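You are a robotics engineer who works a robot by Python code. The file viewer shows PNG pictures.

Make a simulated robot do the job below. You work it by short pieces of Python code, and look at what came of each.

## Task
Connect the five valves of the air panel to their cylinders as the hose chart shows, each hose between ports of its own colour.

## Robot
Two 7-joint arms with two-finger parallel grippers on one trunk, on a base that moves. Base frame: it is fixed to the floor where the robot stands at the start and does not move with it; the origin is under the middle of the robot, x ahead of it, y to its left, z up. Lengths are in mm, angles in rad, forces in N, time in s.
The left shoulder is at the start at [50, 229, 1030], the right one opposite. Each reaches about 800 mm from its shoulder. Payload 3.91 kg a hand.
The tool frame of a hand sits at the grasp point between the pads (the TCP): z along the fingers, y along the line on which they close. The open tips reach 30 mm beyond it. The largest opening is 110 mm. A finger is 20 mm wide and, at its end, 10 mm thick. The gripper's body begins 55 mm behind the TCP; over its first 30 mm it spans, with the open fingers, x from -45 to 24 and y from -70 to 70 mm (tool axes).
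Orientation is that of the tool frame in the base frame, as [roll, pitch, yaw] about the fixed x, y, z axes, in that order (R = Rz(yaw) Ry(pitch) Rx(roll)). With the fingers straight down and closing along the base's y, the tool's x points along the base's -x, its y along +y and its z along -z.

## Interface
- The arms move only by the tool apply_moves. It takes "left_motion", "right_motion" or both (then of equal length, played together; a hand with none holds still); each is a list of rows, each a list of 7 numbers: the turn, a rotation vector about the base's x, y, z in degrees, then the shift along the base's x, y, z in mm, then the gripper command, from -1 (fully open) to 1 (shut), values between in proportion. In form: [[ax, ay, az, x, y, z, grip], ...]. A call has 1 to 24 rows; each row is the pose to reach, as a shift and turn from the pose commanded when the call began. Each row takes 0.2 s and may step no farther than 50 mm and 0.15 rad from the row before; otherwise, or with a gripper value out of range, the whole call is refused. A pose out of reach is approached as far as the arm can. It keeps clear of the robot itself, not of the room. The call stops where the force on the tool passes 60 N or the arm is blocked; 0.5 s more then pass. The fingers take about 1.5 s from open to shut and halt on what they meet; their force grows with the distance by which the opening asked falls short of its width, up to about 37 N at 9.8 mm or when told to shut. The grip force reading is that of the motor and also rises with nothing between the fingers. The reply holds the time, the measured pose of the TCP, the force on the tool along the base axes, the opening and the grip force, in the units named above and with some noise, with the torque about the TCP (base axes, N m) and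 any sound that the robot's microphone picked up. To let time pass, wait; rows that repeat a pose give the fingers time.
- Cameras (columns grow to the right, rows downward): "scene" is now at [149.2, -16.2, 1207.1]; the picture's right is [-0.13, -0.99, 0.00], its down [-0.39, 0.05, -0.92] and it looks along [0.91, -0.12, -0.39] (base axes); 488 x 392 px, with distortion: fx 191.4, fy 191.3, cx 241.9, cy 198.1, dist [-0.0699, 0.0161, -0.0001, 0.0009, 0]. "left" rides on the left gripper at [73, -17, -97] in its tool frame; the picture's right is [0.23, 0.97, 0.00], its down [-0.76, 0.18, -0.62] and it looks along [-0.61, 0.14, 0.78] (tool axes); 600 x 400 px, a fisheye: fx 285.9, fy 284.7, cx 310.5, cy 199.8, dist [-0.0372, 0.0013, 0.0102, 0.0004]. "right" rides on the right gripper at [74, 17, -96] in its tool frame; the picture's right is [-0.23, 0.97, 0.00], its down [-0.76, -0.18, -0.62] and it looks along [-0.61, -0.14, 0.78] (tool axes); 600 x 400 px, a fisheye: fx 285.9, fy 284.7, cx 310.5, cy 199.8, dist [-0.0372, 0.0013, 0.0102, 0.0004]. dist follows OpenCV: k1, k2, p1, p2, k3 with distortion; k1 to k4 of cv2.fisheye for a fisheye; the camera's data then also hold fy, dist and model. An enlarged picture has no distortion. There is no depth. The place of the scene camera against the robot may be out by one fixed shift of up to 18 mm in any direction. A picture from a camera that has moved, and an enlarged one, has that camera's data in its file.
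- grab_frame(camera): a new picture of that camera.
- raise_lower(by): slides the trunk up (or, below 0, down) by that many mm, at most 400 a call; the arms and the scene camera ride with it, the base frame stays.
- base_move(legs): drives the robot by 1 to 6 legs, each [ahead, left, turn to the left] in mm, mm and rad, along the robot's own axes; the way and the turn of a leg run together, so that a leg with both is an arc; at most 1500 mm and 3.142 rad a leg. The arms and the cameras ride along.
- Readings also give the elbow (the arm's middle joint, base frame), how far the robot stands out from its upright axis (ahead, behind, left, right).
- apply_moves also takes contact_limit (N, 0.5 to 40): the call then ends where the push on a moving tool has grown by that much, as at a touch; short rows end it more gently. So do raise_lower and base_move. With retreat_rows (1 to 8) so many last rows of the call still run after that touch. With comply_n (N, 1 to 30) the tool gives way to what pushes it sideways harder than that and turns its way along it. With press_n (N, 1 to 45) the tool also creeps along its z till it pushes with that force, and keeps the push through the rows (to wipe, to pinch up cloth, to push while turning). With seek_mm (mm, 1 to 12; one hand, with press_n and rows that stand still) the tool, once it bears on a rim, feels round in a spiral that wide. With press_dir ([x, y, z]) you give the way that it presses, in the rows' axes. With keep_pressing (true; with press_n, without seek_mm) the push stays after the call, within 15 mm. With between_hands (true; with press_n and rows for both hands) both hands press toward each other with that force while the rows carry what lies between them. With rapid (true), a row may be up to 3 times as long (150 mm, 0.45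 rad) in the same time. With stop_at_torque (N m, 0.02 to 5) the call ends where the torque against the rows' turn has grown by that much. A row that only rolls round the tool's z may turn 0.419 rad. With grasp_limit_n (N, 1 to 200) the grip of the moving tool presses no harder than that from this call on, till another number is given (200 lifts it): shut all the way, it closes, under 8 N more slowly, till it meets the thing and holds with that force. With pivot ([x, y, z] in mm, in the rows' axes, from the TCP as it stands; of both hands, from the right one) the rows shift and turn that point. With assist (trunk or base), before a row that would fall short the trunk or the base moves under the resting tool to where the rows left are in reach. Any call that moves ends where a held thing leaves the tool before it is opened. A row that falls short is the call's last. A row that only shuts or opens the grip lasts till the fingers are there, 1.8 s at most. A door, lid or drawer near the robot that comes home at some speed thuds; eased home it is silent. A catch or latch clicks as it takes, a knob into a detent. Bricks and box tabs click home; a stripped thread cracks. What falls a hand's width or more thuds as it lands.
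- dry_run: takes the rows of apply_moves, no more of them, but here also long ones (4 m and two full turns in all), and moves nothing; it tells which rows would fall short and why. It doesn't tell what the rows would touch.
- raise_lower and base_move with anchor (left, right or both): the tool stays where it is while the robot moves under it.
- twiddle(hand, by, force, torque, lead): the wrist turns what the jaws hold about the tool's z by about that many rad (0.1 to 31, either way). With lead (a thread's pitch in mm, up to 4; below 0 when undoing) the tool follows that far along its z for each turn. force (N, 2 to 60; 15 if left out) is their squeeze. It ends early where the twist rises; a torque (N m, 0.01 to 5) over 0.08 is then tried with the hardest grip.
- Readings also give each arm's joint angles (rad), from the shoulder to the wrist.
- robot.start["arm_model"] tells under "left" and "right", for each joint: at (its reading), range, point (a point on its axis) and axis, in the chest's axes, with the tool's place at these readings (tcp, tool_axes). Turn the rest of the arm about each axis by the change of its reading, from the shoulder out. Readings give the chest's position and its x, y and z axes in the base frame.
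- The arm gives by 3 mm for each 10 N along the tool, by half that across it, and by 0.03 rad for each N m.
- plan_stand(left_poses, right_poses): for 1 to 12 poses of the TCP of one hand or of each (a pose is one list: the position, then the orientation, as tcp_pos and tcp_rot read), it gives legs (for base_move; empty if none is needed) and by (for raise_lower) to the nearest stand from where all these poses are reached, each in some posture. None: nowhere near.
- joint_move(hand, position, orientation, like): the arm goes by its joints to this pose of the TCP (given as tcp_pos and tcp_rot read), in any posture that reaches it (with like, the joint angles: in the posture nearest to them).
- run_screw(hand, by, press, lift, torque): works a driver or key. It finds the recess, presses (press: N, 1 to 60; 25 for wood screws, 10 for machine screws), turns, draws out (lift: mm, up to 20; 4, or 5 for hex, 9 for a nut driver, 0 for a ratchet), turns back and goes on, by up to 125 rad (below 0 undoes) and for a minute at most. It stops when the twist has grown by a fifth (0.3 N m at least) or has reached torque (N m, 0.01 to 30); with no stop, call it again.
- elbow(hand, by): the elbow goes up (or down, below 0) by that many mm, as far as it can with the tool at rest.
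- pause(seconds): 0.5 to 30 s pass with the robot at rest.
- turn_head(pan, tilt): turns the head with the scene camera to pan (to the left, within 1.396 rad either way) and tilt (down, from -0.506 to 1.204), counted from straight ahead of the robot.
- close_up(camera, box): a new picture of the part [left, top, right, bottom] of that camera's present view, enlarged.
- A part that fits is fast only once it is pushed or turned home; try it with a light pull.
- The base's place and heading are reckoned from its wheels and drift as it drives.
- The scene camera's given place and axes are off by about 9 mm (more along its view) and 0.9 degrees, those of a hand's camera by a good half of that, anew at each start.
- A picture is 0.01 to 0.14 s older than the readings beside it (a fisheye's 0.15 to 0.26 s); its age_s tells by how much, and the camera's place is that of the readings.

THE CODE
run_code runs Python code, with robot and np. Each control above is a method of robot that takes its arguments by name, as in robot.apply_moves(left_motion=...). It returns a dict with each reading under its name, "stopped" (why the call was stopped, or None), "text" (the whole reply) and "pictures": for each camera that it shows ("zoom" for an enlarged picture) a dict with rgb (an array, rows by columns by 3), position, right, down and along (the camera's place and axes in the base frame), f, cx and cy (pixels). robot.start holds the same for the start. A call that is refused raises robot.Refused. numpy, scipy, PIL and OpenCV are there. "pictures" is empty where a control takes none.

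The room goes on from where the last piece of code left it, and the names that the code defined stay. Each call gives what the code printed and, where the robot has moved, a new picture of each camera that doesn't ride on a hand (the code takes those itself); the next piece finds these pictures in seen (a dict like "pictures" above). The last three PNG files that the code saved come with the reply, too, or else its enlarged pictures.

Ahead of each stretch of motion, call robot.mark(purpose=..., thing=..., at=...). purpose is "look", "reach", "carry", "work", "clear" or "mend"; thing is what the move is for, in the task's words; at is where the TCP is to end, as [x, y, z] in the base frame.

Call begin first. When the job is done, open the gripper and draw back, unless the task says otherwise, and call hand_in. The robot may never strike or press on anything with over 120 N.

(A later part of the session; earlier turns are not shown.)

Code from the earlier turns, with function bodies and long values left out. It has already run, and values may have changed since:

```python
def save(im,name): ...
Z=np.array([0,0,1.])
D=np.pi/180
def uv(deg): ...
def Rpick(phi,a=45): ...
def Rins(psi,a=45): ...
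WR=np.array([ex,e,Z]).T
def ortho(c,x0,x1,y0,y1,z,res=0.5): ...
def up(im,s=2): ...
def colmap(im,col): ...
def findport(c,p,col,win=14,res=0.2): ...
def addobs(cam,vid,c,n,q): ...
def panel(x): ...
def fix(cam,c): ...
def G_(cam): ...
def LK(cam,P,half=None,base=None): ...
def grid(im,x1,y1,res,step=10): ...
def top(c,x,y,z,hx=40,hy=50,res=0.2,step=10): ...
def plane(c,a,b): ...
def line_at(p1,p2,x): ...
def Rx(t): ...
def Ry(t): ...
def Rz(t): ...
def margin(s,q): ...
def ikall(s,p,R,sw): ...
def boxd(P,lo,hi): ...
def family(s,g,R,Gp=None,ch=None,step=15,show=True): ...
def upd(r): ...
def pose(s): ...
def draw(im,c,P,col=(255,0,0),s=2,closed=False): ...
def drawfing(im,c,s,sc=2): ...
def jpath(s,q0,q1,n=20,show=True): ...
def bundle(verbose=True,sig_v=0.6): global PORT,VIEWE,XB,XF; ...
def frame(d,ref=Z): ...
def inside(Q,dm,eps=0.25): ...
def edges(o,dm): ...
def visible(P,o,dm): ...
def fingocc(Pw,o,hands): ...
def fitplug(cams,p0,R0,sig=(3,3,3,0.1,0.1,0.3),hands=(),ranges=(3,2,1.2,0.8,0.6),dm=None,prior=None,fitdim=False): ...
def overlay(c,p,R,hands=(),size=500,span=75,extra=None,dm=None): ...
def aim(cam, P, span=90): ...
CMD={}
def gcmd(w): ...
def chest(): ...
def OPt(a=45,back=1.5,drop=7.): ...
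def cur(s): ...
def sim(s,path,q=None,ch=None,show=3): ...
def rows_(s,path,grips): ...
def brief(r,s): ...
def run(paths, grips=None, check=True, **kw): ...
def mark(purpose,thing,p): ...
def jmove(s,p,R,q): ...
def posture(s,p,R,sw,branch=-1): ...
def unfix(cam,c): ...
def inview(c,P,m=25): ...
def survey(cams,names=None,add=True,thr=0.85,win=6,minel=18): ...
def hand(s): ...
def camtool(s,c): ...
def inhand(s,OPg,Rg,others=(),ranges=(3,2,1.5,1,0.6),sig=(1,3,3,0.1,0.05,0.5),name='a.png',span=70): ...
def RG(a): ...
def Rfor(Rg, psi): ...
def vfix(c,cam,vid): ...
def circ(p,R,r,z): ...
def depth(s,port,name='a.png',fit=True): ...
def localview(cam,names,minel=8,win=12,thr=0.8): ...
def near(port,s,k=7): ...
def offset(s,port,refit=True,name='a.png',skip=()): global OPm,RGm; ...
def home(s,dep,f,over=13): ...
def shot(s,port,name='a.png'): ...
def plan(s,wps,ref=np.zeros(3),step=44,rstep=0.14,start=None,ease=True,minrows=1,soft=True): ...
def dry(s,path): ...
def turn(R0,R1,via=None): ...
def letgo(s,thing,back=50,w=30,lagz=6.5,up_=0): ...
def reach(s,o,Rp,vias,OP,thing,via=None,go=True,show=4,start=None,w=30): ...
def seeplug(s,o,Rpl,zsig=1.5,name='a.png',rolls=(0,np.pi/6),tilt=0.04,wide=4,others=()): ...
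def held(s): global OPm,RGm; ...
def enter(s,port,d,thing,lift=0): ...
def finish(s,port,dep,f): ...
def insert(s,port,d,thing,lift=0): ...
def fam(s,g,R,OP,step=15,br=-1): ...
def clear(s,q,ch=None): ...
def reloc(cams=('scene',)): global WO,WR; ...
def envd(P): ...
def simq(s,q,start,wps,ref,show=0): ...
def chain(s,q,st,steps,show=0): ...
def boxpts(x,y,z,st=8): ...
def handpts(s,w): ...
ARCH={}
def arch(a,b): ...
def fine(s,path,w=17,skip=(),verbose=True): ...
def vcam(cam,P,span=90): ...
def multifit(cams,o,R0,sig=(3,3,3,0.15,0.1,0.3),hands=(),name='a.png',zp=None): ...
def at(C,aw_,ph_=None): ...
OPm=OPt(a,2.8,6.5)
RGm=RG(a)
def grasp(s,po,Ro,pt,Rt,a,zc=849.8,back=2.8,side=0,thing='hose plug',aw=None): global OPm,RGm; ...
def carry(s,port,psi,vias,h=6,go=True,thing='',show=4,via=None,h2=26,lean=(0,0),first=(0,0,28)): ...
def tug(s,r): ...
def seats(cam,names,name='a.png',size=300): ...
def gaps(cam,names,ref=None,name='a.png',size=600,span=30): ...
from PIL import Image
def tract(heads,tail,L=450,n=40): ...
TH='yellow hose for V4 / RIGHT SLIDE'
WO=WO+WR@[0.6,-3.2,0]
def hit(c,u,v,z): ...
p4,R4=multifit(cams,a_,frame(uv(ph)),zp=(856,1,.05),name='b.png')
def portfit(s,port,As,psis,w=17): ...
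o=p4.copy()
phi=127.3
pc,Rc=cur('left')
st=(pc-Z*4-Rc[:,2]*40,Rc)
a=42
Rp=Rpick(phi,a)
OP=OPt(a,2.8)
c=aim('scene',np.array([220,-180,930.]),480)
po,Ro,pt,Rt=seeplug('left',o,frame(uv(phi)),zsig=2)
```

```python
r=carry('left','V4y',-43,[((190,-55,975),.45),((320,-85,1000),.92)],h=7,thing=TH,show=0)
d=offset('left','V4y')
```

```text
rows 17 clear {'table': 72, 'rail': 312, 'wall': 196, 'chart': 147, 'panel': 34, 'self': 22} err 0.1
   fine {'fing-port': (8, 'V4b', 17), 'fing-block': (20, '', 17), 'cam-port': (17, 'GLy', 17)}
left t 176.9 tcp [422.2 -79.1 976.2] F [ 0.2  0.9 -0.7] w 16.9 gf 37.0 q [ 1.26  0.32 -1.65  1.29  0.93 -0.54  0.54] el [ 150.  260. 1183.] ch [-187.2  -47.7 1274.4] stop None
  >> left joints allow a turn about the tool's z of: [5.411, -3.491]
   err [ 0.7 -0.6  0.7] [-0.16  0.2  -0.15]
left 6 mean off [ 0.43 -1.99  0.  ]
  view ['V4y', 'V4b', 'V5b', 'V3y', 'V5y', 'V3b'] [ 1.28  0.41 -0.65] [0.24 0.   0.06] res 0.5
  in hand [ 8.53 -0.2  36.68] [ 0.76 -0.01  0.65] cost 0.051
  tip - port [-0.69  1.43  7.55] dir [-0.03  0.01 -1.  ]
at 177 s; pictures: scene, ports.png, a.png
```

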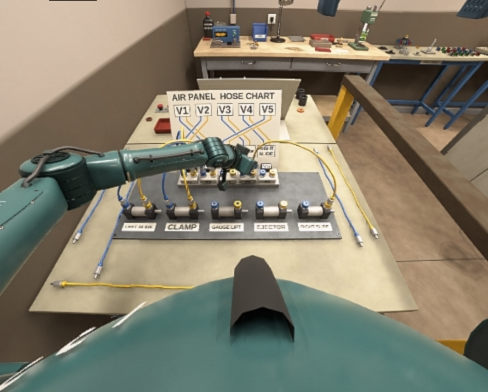

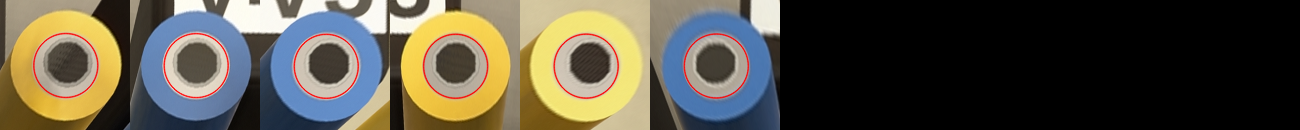

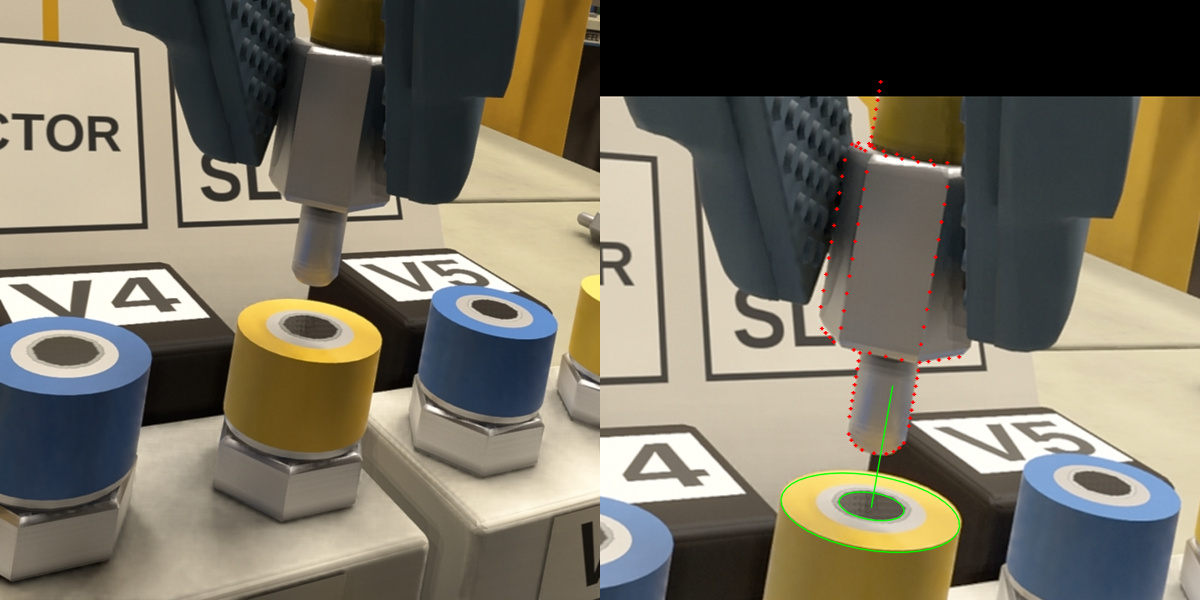

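```python
d=insert('left','V4y',d,TH)
cs=aim('scene',np.array([250,430,856.]),450);save(up(cs['rgb'],2),'b.png')
```

```text
left t 178.3 tcp [420.6 -79.9 965.9] F [-1.1  1.6  2.6] w 16.9 gf 37.1 q [ 1.24  0.3  -1.65  1.26  0.92 -0.52  0.53] el [ 152.  255. 1173.] ch [-187.8  -48.8 1274.4] stop None
  >> left joints allow a turn about the tool's z of: [5.411, -3.665]
   err [-1.5  0.   3.4] [-0.27 -0.08 -0.08]
entered 4.2 F [-1.1  1.6  2.6]
left t 180.1 tcp [422.2 -80.1 954.8] F [-6.3  6.3 20.8] w 16.9 gf 36.7 q [ 1.21  0.29 -1.64  1.23  0.89 -0.48  0.53] el [ 146.  249. 1165.] ch [-188.7  -47.  1274.2] stop None
  >> left joints allow a turn about the tool's z of: [5.411, -3.665]
  >> heard: snap
   err [ 0.1 -0.1 13.8] [-1.17 -0.89 -0.27]
left t 180.7 tcp [421.8 -80.6 955.6] F [-2.3  2.3 -4.7] w 16.9 gf 37.0 q [ 1.22  0.29 -1.65  1.24  0.92 -0.52  0.52] el [ 151.  251. 1172.] ch [-185.3  -47.5 1273. ] stop None
  >> left joints allow a turn about the tool's z of: [5.411, -3.665]
   err [-0.4 -0.6 -3. ] [-0.02  0.24  0.05]
SEATED V4y
at 181 s; pictures: scene, a.png, b.png
```

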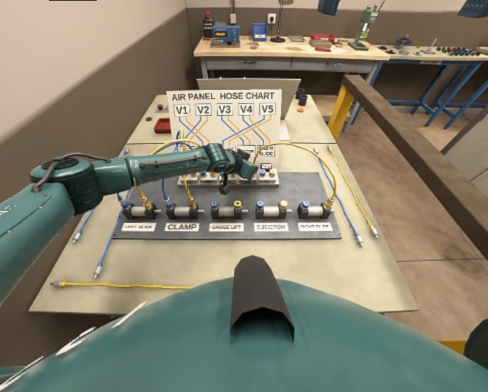

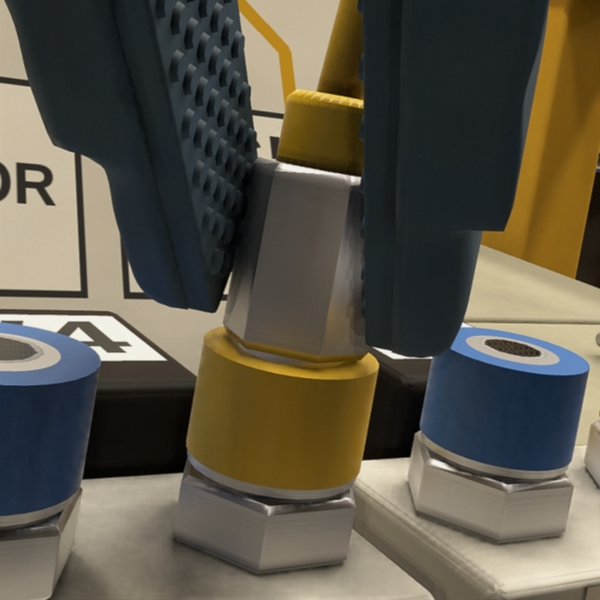

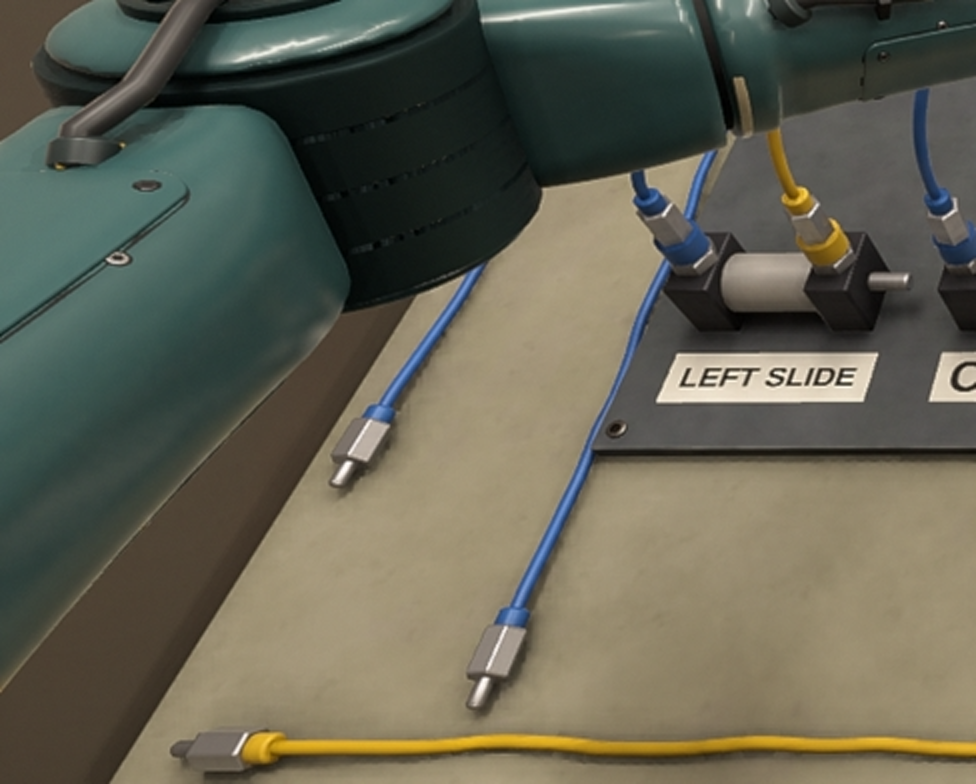

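```python
ARCH['V4y']=arch('V4y','RSy')
a_=hit(cs,488/2,674/2,856);b_=hit(cs,514/2,614/2,856);ph=np.arctan2(*(a_-b_)[1::-1])/D;print(a_,ph)
p4,R4=multifit([aim('scene',a_,80)],a_,frame(uv(ph)),zp=(856,1,.05))
o=p4.copy();o[2]=856;phi=np.arctan2(R4[1,2],R4[0,2])/D%360
pc,Rc=cur('left');st=(pc-Z*4-Rc[:,2]*45,Rc)
for a in(30,40):
    Rp=Rpick(phi,a);OP=OPt(a,2.8)
    reach('left',o,Rp,[((300,-50,1010),.2),((175,100,975),.6),((125,290,925),.92)],OP,TH,go=False,show=3,start=st)
portfit('left','RSb',(30,35,40),(-60,-45,-30,-15))
portfit('left','V4b',(40,45),(-45,-30,-15,0))
```

```text
[ 96.82 369.2  856.  ] -178.48584360142067
  cost 0.0526 [111] [ 95.42 370.02 855.53] phi -178.7 dz 0.003
2 [ 306.  -46. 1043.] [ 1.37  0.51 -1.57  1.85  0.98 -1.03  0.86] [ 139.  316. 1216.] 0.0
5 [ 219.   31. 1029.] [ 1.38  0.69 -1.57  2.07  1.26 -1.29  1.  ] [ 112.  363. 1225.] 0.0
8 [174. 145. 997.] [ 1.34  0.96 -1.61  2.08  1.49 -1.4   0.89] [  53.  424. 1229.] 0.0
11 [153. 265. 961.] [ 1.29  1.15 -1.68  1.88  1.62 -1.52  0.65] [   3.  456. 1232.] 0.0
14 [137. 364. 921.] [ 1.23  1.21 -1.74  1.62  1.64 -1.56  0.41] [ -17.  465. 1227.] 0.0
16 [136. 371. 918.] [ 1.22  1.21 -1.74  1.59  1.64 -1.56  0.4 ] [ -17.  465. 1227.] 0.0
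rows 17 clear {'table': 98, 'rail': 427, 'wall': 32, 'chart': 197, 'panel': 68, 'self': 92} err 0.1
2 [ 304.  -44. 1043.] [ 1.38  0.51 -1.57  1.84  1.03 -1.04  0.84] [ 140.  315. 1220.] 0.0
5 [ 222.   28. 1031.] [ 1.4   0.66 -1.57  2.01  1.35 -1.3   0.95] [ 118.  357. 1230.] 0.0
8 [176. 142. 999.] [ 1.36  0.91 -1.62  1.99  1.61 -1.46  0.84] [  67.  414. 1229.] 0.0
11 [155. 264. 961.] [ 1.3   1.07 -1.7   1.75  1.73 -1.62  0.6 ] [  25.  443. 1226.] 0.0
14 [144. 364. 917.] [ 1.23  1.08 -1.77  1.43  1.73 -1.7   0.35] [  16.  446. 1214.] 0.0
16 [143. 371. 914.] [ 1.22  1.08 -1.77  1.4   1.73 -1.7   0.33] [  17.  446. 1213.] 0.0
rows 17 clear {'table': 82, 'rail': 428, 'wall': 49, 'chart': 197, 'panel': 52, 'self': 92} err 0.1
30 -60 {}
30 -45 {}
30 -30 {}
30 -15 {}
35 -60 {}
35 -45 {}
35 -30 {}
35 -15 {}
40 -60 {}
40 -45 {}
40 -30 {}
40 -15 {}
40 -45 {'fing-port': (8, 'V3y'), 'body-port': (14, 'V2y'), 'body-hose': (1, 'V1y'), 'cam-port': (6, 'GLb'), 'cam-hose': (13, 'V1y')}
40 -30 {'fing-port': (6, 'V4y'), 'cam-port': (8, 'GLb')}
40 -15 {'fing-port': (6, 'V4y'), 'cam-port': (6, 'GLy')}
40 0 {'fing-port': (3, 'V4y'), 'fing-hose': (11, 'V4y'), 'cam-port': (9, 'EJb')}
45 -45 {'fing-port': (8, 'V3y'), 'body-hose': (2, 'V1y')}
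45 -30 {'fing-port': (6, 'V4y')}
45 -15 {'fing-port': (6, 'V4y')}
45 0 {'fing-port': (2, 'V4y'), 'fing-hose': (10, 'V4y')}
at 181 s; pictures: a.png
```

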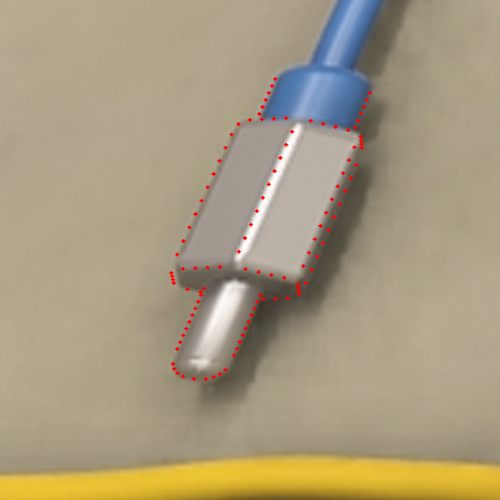

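```python
a=35;Rp=Rpick(phi,a);OP=OPt(a,2.8)
r=letgo('left',TH,back=45,lagz=3.5,w=28)
TH='blue hose for V4 / RIGHT SLIDE'
r=reach('left',o,Rp,[((300,-50,1010),.2),((175,100,975),.6),((125,290,925),.92)],OP,TH,show=0)
seats('scene',['V4y','RSy'],name='b.png')
po,Ro,pt,Rt=seeplug('left',o,frame(uv(phi)),zsig=2)
```

```text
left t 182.2 tcp [397.3 -57.9 987.7] F [-0.6  0.3  0.1] w 27.8 gf 0.0 q [ 1.26  0.43 -1.64  1.47  0.84 -0.59  0.62] el [ 141.  289. 1187.] ch [-187.6  -47.8 1274.8] stop None
  >> left joints allow a turn about the tool's z of: [5.411, -3.491]
   err [-0.4 -0.8  2.5] [-0.02 -0.16 -0.11]
rows 17 clear {'table': 90, 'rail': 428, 'wall': 42, 'chart': 197, 'panel': 63, 'self': 91} err 0.1
DRY every row is in reach
left t 185.8 tcp [142.4 369.5 917.9] F [ 0.3  0.6 -0.4] w 29.9 gf 0.0 q [ 1.2   1.15 -1.73  1.48  1.68 -1.63  0.36] el [   2.  456. 1221.] ch [-187.   -47.9 1276.8] stop None
  >> left joints allow a turn about the tool's z of: [3.316, -2.618]
   err [ 2.7 -1.5  1.7] [ 0.07  0.12 -0.09]
  cost 0.0424 [116] [ 92.31 368.99 857.29] phi -178.9 dz 0.007 roll -3
at 186 s; pictures: scene, b.png, a.png
```

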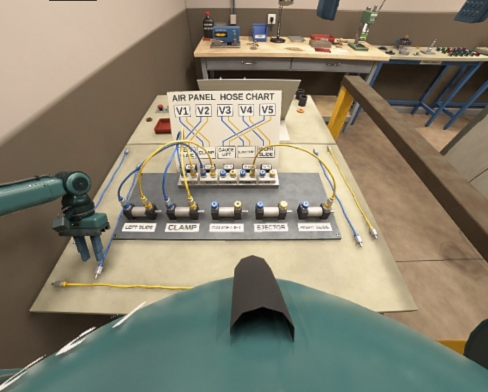

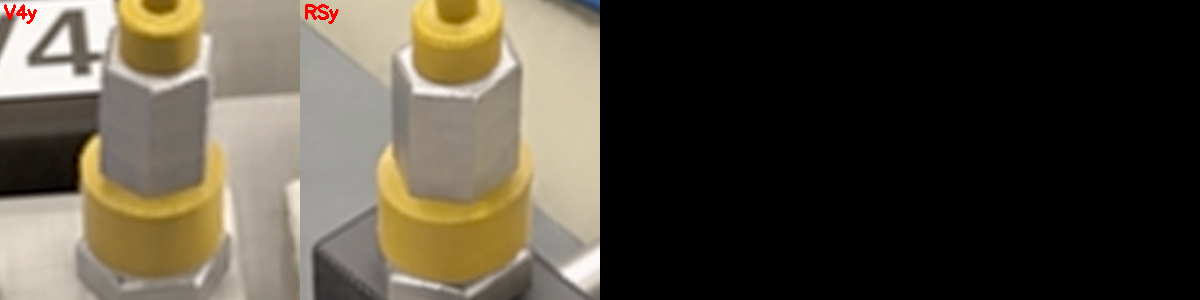

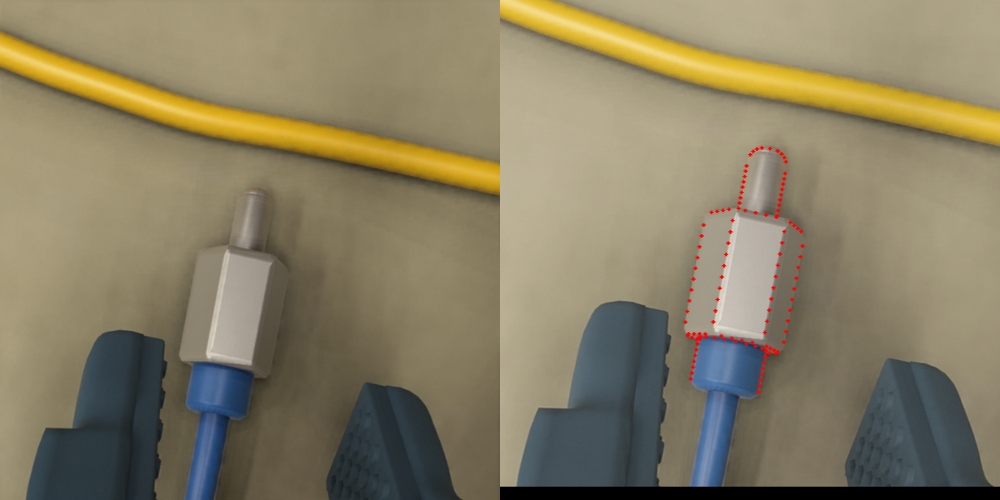

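```python
r=grasp('left',po,Ro,pt,Rt,35,thing=TH)
pc,Rc=cur('left');o1=pc+Rc@OPm
pa=plan('left',[(o1+[0,3,28],Rc),(np.array([98,380,940.]),Rc)],OPm,rstep=.147);q1=sim('left',pa,show=0)
vs=[((120,260,985),.12),((135,100,995),.33),((200,-80,995),.68),((275,-225,1000),.97)]
for psi in(-30,-40,-50):
    print('psi',psi)
    Ri=Rfor(RGm,psi);T_=turn(Rc,Ri)
    pb=plan('left',[(np.array(p,float),T_(t)) for p,t in vs],OPm,start=pa[-1],rstep=.147);q2=sim('left',pb,q=q1,show=0)
    hov=PORT['RSb']+Z*20
    pcc=plan('left',[(hov+Z*26,T_(.99)),(hov,Ri)],OPm,start=pb[-1],rstep=.147);q3=sim('left',pcc+[(pcc[-1][0]-Z*30,Ri)],q=q2,show=9);fine('left',pcc+[(pcc[-1][0]-Z*20,Ri)],17,skip=('RSb',))
B=235
tr=tract([(92,369,856),(98-B,380,940)]+[np.array(p)-[B,0,0] for p,t in vs]+[vs[-1][0],(292,-255,960)],(570,385),L=440)
print(tr[::14].round())
```

```text
shift [-21.62  -1.17 -38.39] turn [-0.1   0.   -0.06]
left t 187.1 tcp [119.9 368.8 880.6] F [1.2 1.4 6.5] w 29.5 gf 0.0 q [ 1.15  1.14 -1.8   1.49  1.67 -1.51  0.36] el [   2.  452. 1211.] ch [-187.2  -48.2 1277. ] stop None
  >> left joints allow a turn about the tool's z of: [3.316, -2.618]
   err [ 1.9 -1.1  2.7] [ 0.18 -0.05 -0.03]
left t 187.8 tcp [119.8 368.7 880.6] F [-0.1  0.1 -0.2] w 17.2 gf 37.0 q [ 1.15  1.15 -1.8   1.5   1.67 -1.51  0.36] el [   0.  455. 1214.] ch [-186.9  -48.  1276.7] stop None
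  >> left joints allow a turn about the tool's z of: [3.316, -2.618]
   err [ 1.8 -1.1  0.5] [ 0.18 -0.05 -0.15]
  held [ 7.61 -0.08 33.46] [0.82 0.01 0.57] cost 0.022 axis over corner 7.3
rows 5 clear {'table': 76, 'rail': 788, 'wall': 27, 'chart': 296, 'panel': 72, 'self': 153} err 0.0
psi -30
rows 17 clear {'table': 152, 'rail': 261, 'wall': 27, 'chart': 327, 'panel': 108, 'self': 40} err 0.1
5 [ 272. -244.  940.] [ 1.18 -0.15 -1.92  1.37  0.18 -1.02  1.61] [ 141.  116. 1154.] 0.0
rows 6 clear {'table': 61, 'rail': 232, 'wall': 344, 'chart': 283, 'panel': 39, 'self': 18} err 0.0
   fine {}
psi -40
rows 17 clear {'table': 152, 'rail': 276, 'wall': 27, 'chart': 321, 'panel': 108, 'self': 50} err 0.1
5 [ 274. -241.  940.] [ 1.12 -0.05 -1.83  1.41  0.15 -0.85  1.4 ] [ 139.  146. 1139.] 0.0
rows 6 clear {'table': 61, 'rail': 247, 'wall': 329, 'chart': 269, 'panel': 32, 'self': 29} err 0.1
   fine {}
psi -50
rows 17 clear {'table': 152, 'rail': 291, 'wall': 27, 'chart': 307, 'panel': 108, 'self': 58} err 0.1
5 [ 277. -238.  940.] [ 1.08  0.02 -1.74  1.41  0.24 -0.67  1.12] [ 135.  169. 1127.] 0.0
rows 6 clear {'table': 61, 'rail': 263, 'wall': 307, 'chart': 254, 'panel': 30, 'self': 36} err 0.1
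   fine {}
[[532. 384.]
 [449. 382.]
 [363. 380.]
 [295. 380.]
 [295. 380.]
 [293. 380.]
 [285. 377.]
 [268. 370.]
 [247. 358.]
 [227. 343.]
 [207. 323.]
 [185. 293.]
 [168. 263.]
 [153. 228.]
 [140. 188.]
 [138. 179.]
 [138. 179.]
 [141. 170.]
 [143. 163.]
 [146. 155.]]
at 188 s; pictures: scene, a.png
```

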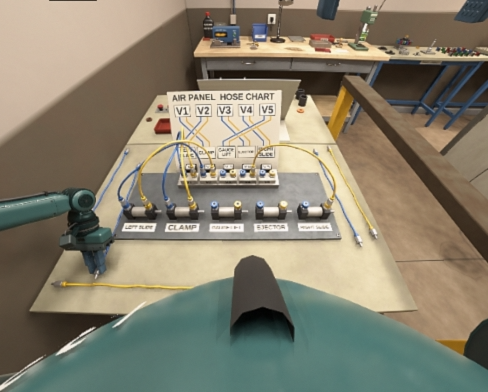

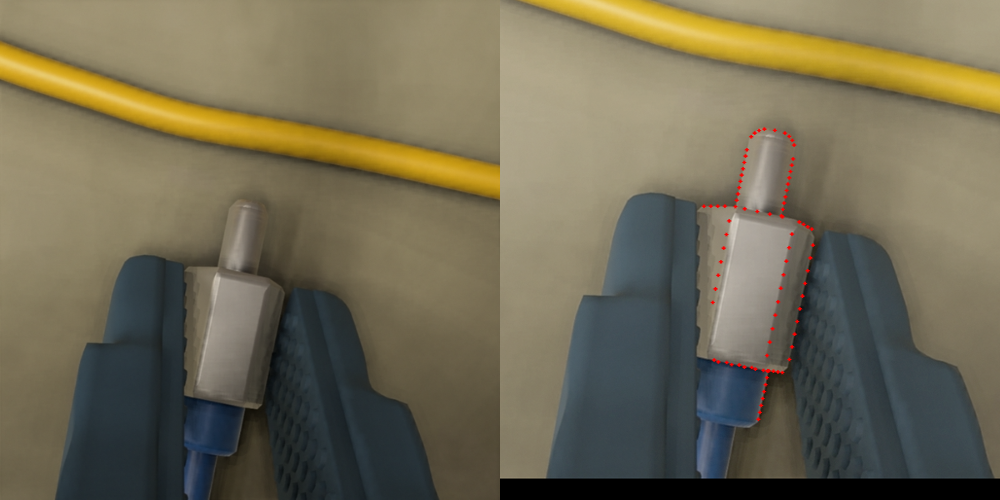

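```python
X0=chest()[0];B=255
mark('carry',TH,pa[-1][0]-[B,0,0])
r=run({'left':pa})
r=upd(robot.base_move(legs=[[-B,0,0]]));CMD.clear();brief(r,'left')
c=aim('scene',np.array([250,380,856.]),600);save(up(c['rgb'],2),'a.png')
```

```text
left t 189.0 tcp [123.2 380.2 964.8] F [0.2 0.6 0.3] w 17.2 gf 37.1 q [ 1.28  1.28 -1.71  1.63  1.69 -1.72  0.39] el [ -23.  470. 1243.] ch [-187.   -47.9 1276.8] stop None
  >> left joints allow a turn about the tool's z of: [3.316, -2.618]
   err [-0.2 -0.4  1.8] [ 0.18 -0.05 -0.03]
left t 191.2 tcp [-120.3  383.7  963.8] F [-0.3 -0.3  0.6] w 17.2 gf 37.2 q [ 1.28  1.27 -1.71  1.63  1.69 -1.72  0.39] el [-271.  472. 1243.] ch [-431.8  -44.3 1277.3] stop None
at 191 s; pictures: scene, a.png
```

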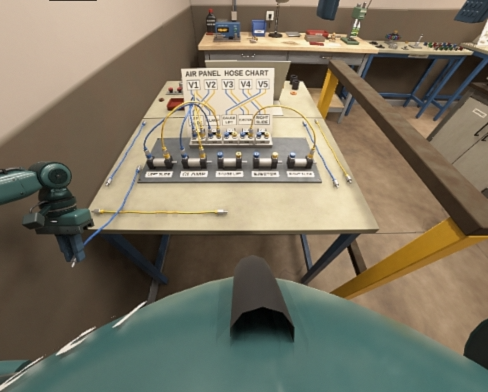

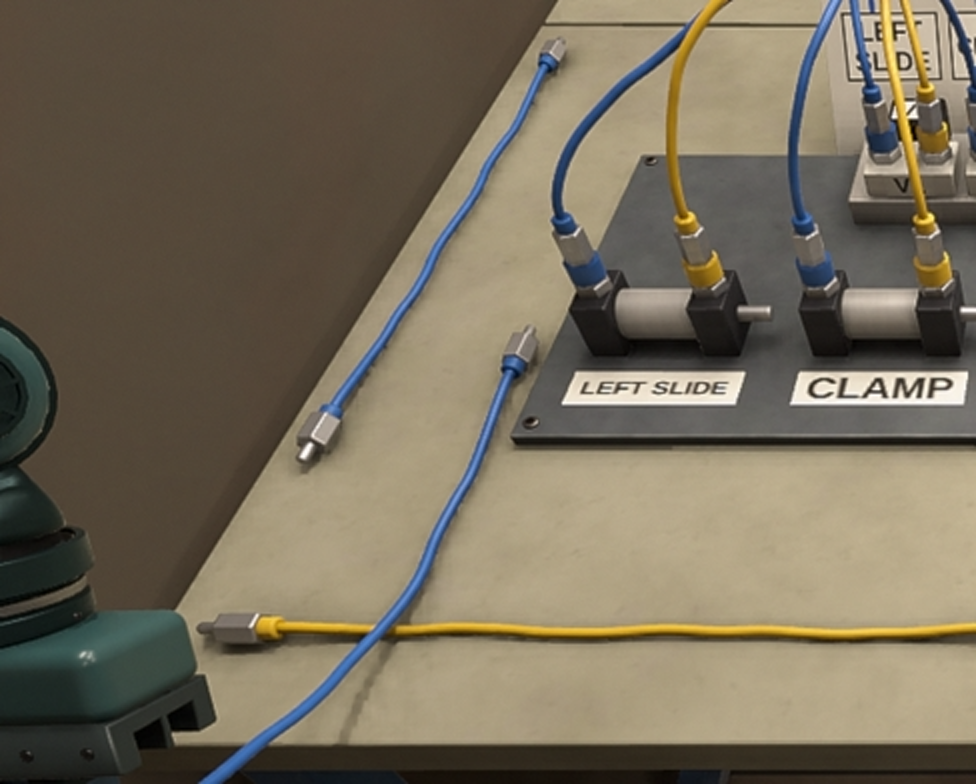

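```python
Bd=np.array([X0-chest()[0],0,0]);print(Bd)
psi=-38;pc,Rc=cur('left');Ri=Rfor(RGm,psi);T_=turn(Rc,Ri)
pb=plan('left',[(np.array(p,float)-Bd,T_(t)) for p,t in vs],OPm,rstep=.147);q2=sim('left',pb,show=0)
mark('carry',TH,pb[-1][0]+Bd)
r=run({'left':pb})
c=aim('scene',np.array([150,150,856.]),800);save(up(c['rgb'],2),'a.png')
```

```text
[244.87   0.     0.  ]
rows 17 clear {'table': 160, 'rail': 273, 'wall': 23, 'chart': 544, 'panel': 290, 'self': 46} err 0.1
left t 195.2 tcp [  13.2 -211.5 1024.8] F [ 0.1 -0.5  0. ] w 17.1 gf 37.1 q [ 1.28  0.05 -1.74  1.71  0.37 -1.09  1.37] el [ -83.  175. 1186.] ch [-431.1  -44.1 1279.2] stop None
  >> left joints allow a turn about the tool's z of: [2.443, -2.443]
   err [ 0.2 -0.1 -1.6] [0.09 0.12 0.3 ]
at 195 s; pictures: scene, a.png
```

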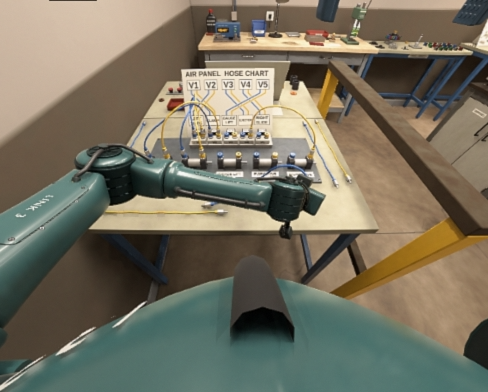

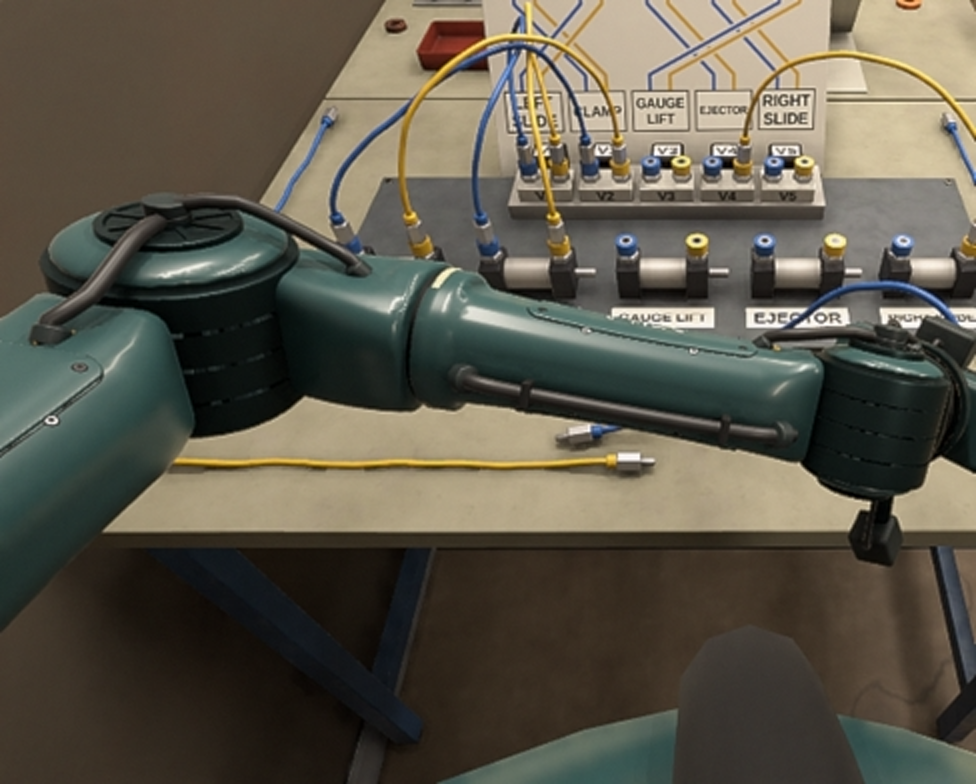

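```python
r=upd(robot.base_move(legs=[[240,0,0]]));CMD.clear();brief(r,'left')
out=survey(['scene'],add=False,win=12);E=np.array([q-PORT[n] for n,q,_ in out['scene']]);print([n for n,q,_ in out['scene']],E.round(1))
assert len(E)>=2 and E.std(0).max()<1.5
WO=WO+WR@np.r_[E.mean(0)[:2],0];CMD.clear()
hov=PORT['RSb']+Z*(13+7)
pcc=plan('left',[(hov+Z*22,Ri),(hov,Ri)],OPm,rstep=.147);sim('left',pcc,show=0);fine('left',pcc+[(pcc[-1][0]-Z*20,Ri)],17,skip=('RSb',))
mark('carry',TH,pcc[-1][0]);r=run({'left':pcc})
d=offset('left','RSb')
```

```text
left t 197.4 tcp [ 253.  -220.6 1025.5] F [ 0.3 -0.1 -0.1] w 17.1 gf 36.6 q [ 1.28  0.05 -1.74  1.71  0.37 -1.09  1.37] el [ 160.  167. 1187.] ch [-189.3  -47.7 1277.3] stop None
scene 5 mean off [ 1.3  -2.87  0.  ]
['V3b', 'V3y', 'V4b', 'V5b', 'V5y'] [[ 1.7 -2.9  0. ]
 [ 1.5 -2.9  0. ]
 [ 1.4 -2.9  0. ]
 [ 1.  -2.8  0. ]
 [ 0.8 -2.8  0. ]]
rows 5 clear {'table': 91, 'rail': 245, 'wall': 331, 'chart': 285, 'panel': 62, 'self': 30} err 0.0
   fine {}
left t 198.7 tcp [ 274.7 -242.1  969.6] F [ 0.9 -0.2 -0.1] w 17.1 gf 37.0 q [ 1.18 -0.04 -1.79  1.47  0.22 -0.93  1.4 ] el [ 147.  145. 1156.] ch [-191.1  -45.2 1277.7] stop None
  >> left joints allow a turn about the tool's z of: [5.236, -2.269]
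   err [ 0.9 -0.8 -0.4] [-0.13  0.24 -0.19]
left 2 mean off [-0.27  0.08  0.  ]
  view ['RSb', 'EJy'] [ 0.83 -0.18 -0.21] [-0.04  0.    0.02] res 0.3
  in hand [ 7.83 -0.27 33.04] [0.83 0.   0.56] cost 0.029
  tip - port [1.11 0.07 7.82] dir [-0.02  0.01 -1.  ]
at 199 s; pictures: scene, ports.png, a.png
```

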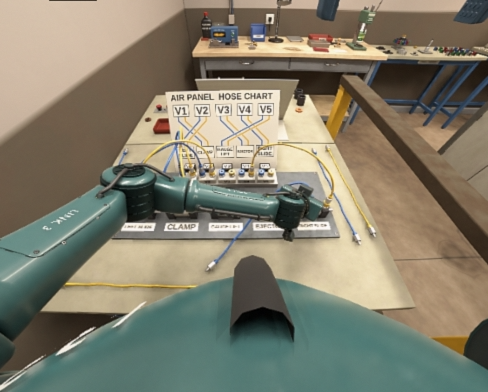

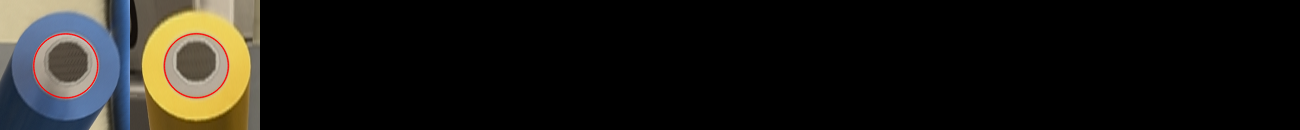

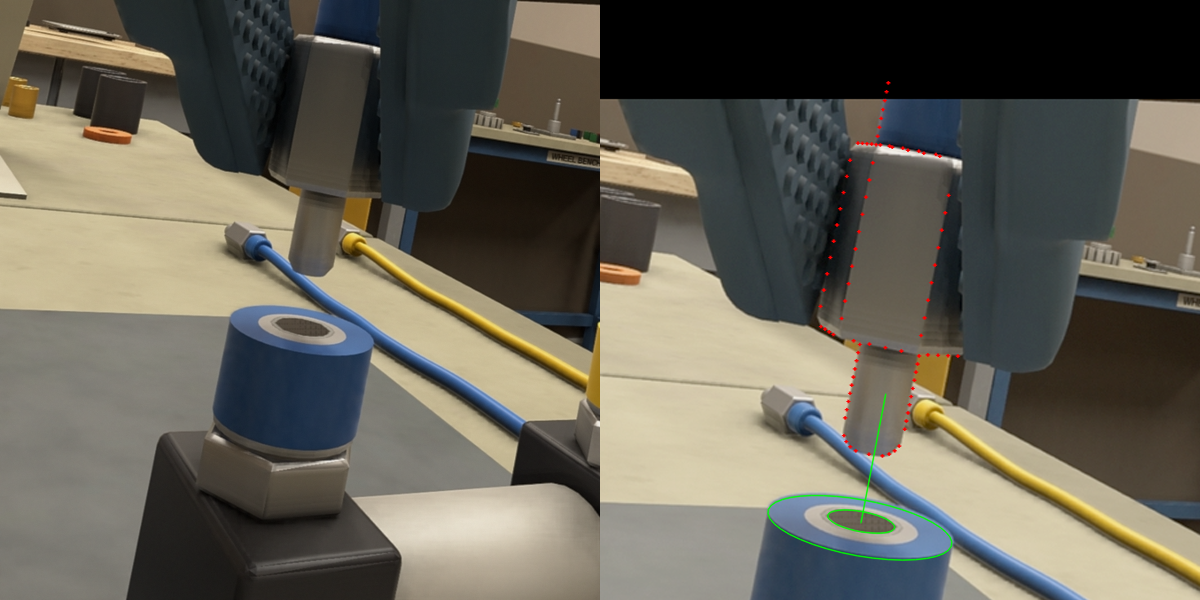

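```python
d=insert('left','RSb',d,TH)
```

```text
left t 200.1 tcp [ 272.9 -240.5  961.4] F [ 0.2 -0.4 -0.4] w 17.1 gf 37.2 q [ 1.16 -0.04 -1.8   1.46  0.2  -0.92  1.4 ] el [ 144.  140. 1150.] ch [-191.2  -45.3 1277.7] stop stopped in row 5 (left hand): the force on the tool changed by as much as was asked; the commanded pose now lies on the row's line, as far along as the tool got
  >> left joints allow a turn about the tool's z of: [5.236, -2.269]
  >> stopped in row 5 (left hand): the force on the tool changed by as much as was asked; the commanded pose now lies on the row's line, as far along as the tool got
   err [0.3 0.9 4.7] [-0.06  0.33 -0.19]
entered 1.4 F [ 0.2 -0.4 -0.4]
left 1 mean off [5.03 1.08 0.  ]
  view ['EJy'] [-0.16 -0.83 -1.11] [-0.01  0.02 -0.02] res 0.1
  in hand [ 7.66 -0.23 33.02] [0.83 0.01 0.56] cost 0.04
  tip - port [-1.29  0.13 -2.26] dir [-0.01  0.02 -1.  ]
left t 202.0 tcp [ 272.2 -240.7  950.2] F [-1.4  5.3 23. ] w 17.1 gf 36.6 q [ 1.12 -0.04 -1.8   1.42  0.13 -0.9   1.42] el [ 140.  145. 1139.] ch [-192.9  -43.9 1276.1] stop None
  >> left joints allow a turn about the tool's z of: [5.236, -2.094]
  >> heard: snap
   err [-0.7 -0.2 13.5] [-0.65 -1.31 -0.08]
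left t 202.7 tcp [ 272.6 -241.   949.9] F [  1.6  -4.1 -11.7] w 17.1 gf 36.6 q [ 1.13 -0.04 -1.79  1.44  0.18 -0.92  1.39] el [ 140.  144. 1141.] ch [-189.6  -47.  1276.5] stop None
  >> left joints allow a turn about the tool's z of: [5.236, -2.269]
   err [-0.3 -0.5 -4.8] [ 0.46  0.37 -0.1 ]
SEATED RSb
at 203 s; pictures: scene, ports.png, a.png
```

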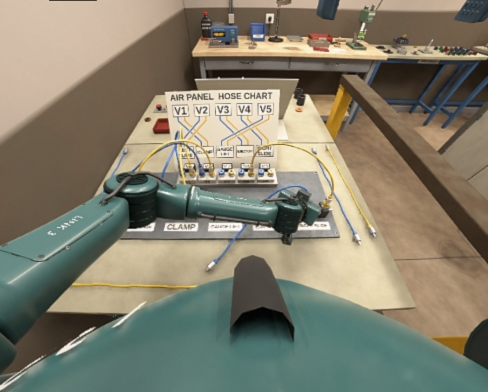

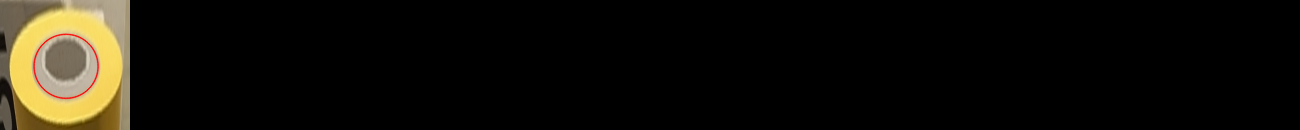

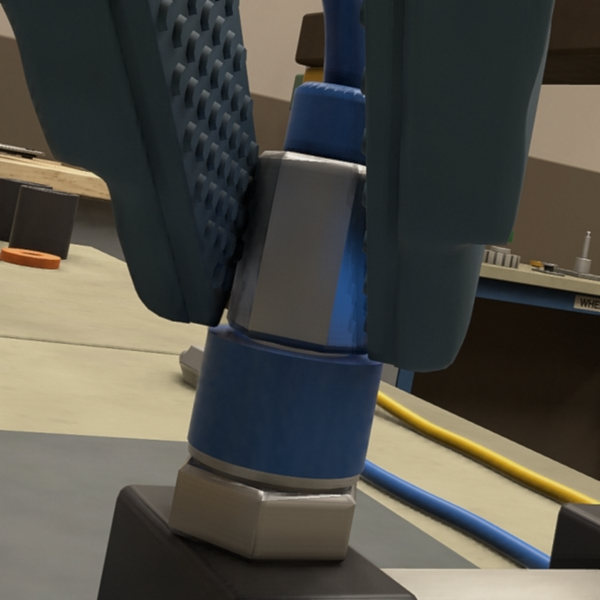

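```python
c=aim('right',np.array([250,-130,970.]),360);Image.fromarray(c['rgb'][::-1,::-1]).resize((1080,720),Image.LANCZOS).save('b.png')
def findlying(P,span=160,name='c.png'):
    cs=aim('scene',np.array(P,float),span);save(up(cs['rgb'],2),name);return cs
cs=findlying((140,60,856))
```

```text
at 203 s; pictures: b.png, c.png
```

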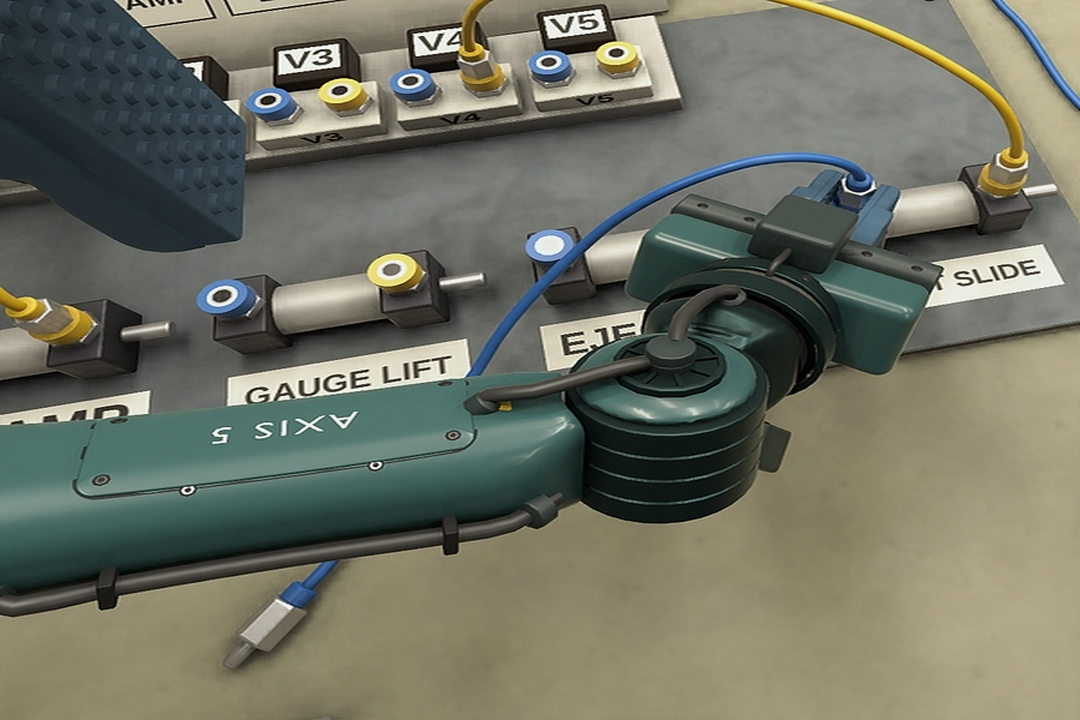

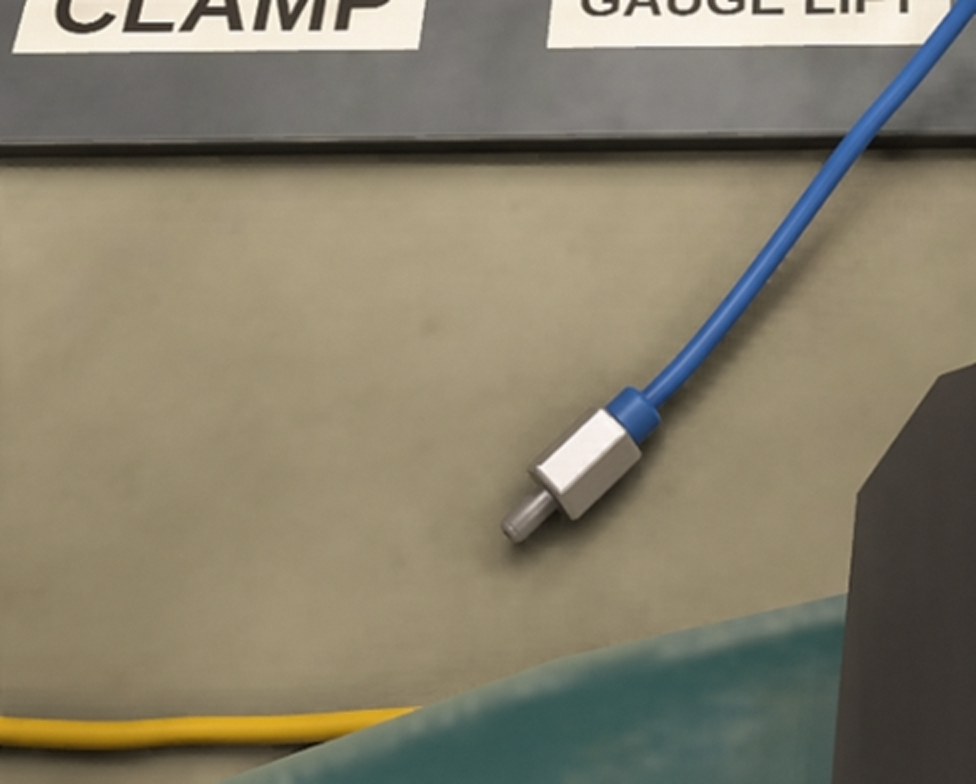

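```python
def fitlying(cs,uv1,uv2,name='c.png'):
    a_=hit(cs,uv1[0]/2,uv1[1]/2,856);b_=hit(cs,uv2[0]/2,uv2[1]/2,856);ph=np.arctan2(*(a_-b_)[1::-1])/D
    p,R=multifit([aim('scene',a_,80)],a_,frame(uv(ph)),zp=(856,1,.05),name=name);p=p.copy();p[2]=856;return p,np.arctan2(R[1,2],R[0,2])/D%360
o,phi=fitlying(cs,(552,495),(640,410))
a=44;Rp=Rpick(phi,a);OP=OPt(a,3.2)
portfit('left','V4b',(44,),(-35,-28,-20))
r=letgo('left',TH,back=40,lagz=4.5,w=28)
gaps('left',['RSb'],ref=['EJy','EJb','V5y','V5b'],name='b.png')
reach('left',o,Rp,[((228,-235,1000),.12),((180,-185,1020),.45),((145,-55,965),.88)],OP,TH,show=3,go=False)
```

```text
cost 0.0601 [111] [111.79  42.66 855.59] phi 131.1 dz -0.067
44 -35 {'fing-port': (6, 'V4y')}
44 -28 {'fing-port': (6, 'V4y')}
44 -20 {'fing-port': (5, 'V4y')}
left t 204.3 tcp [ 248.3 -221.3  975.7] F [-0.8  0.4  1.4] w 27.8 gf 0.1 q [ 1.17  0.03 -1.8   1.64  0.17 -1.03  1.43] el [ 150.  166. 1153.] ch [-190.9  -45.7 1278.2] stop None
  >> left joints allow a turn about the tool's z of: [5.411, -2.269]
   err [ 1.  -1.1  2.5] [ 0.11 -0.3   0.04]
left 3 mean off [-1.55 -0.43  0.  ]
  view ['EJy', 'EJb', 'V5b'] [ 0.31 -0.58 -0.13] [ 0.02 -0.1   0.24] res 0.6
2 [ 201. -221. 1043.] [ 1.38 -0.06 -1.66  1.71  0.79 -1.28  1.19] [ 161.  144. 1217.] 0.0
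5 [ 180. -187. 1058.] [ 1.45 -0.1  -1.57  1.58  1.28 -1.51  0.93] [ 163.  132. 1241.] 0.0
8 [ 170. -128. 1031.] [ 1.41 -0.1  -1.6   1.4   1.56 -1.75  0.73] [ 161.  131. 1229.] 0.0
11 [156. -46. 967.] [ 1.29 -0.04 -1.73  1.29  1.66 -1.91  0.56] [ 155.  151. 1189.] 0.0
14 [145.   4. 912.] [ 1.2   0.02 -1.83  1.25  1.62 -1.9   0.47] [ 146.  171. 1160.] 0.1
15 [145.   4. 912.] [ 1.19  0.02 -1.83  1.25  1.62 -1.9   0.47] [ 146.  171. 1159.] 0.0
rows 16 clear {'table': 75, 'rail': 254, 'wall': 326, 'chart': 288, 'panel': 41, 'self': 31} err 0.1
at 204 s; pictures: scene, c.png, ports.png, b.png
```

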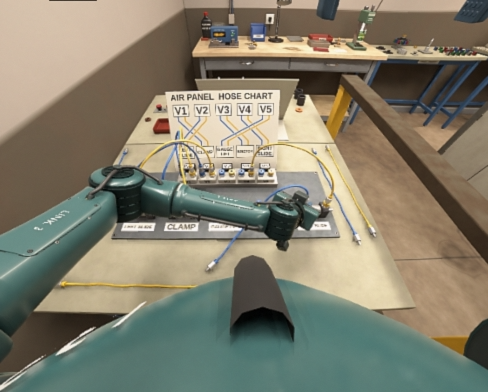

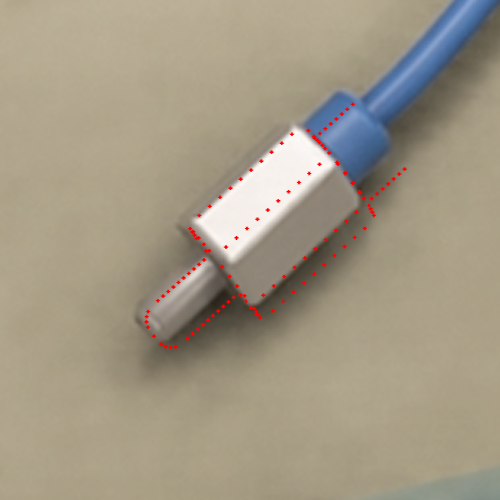

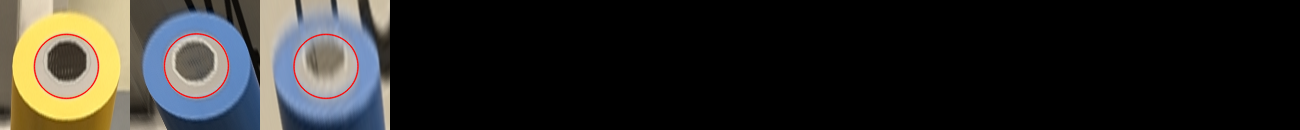

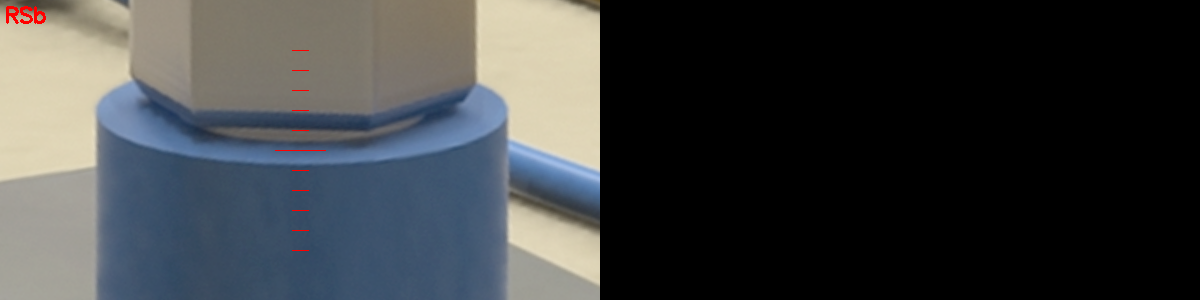

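```python
gaps('left',['RSb','RSy','V4y'],ref=['EJy','EJb','V5y','V5b','V4b'],name='b.png')
print(G_('left')['position'])
```

```text
left 3 mean off [-1.55 -0.43  0.  ]
  view ['EJy', 'EJb', 'V5b'] [ 0.31 -0.59 -0.13] [ 0.02 -0.1   0.24] res 0.6
[ 142.37 -168.87  969.11]
at 204 s; pictures: ports.png, b.png
```

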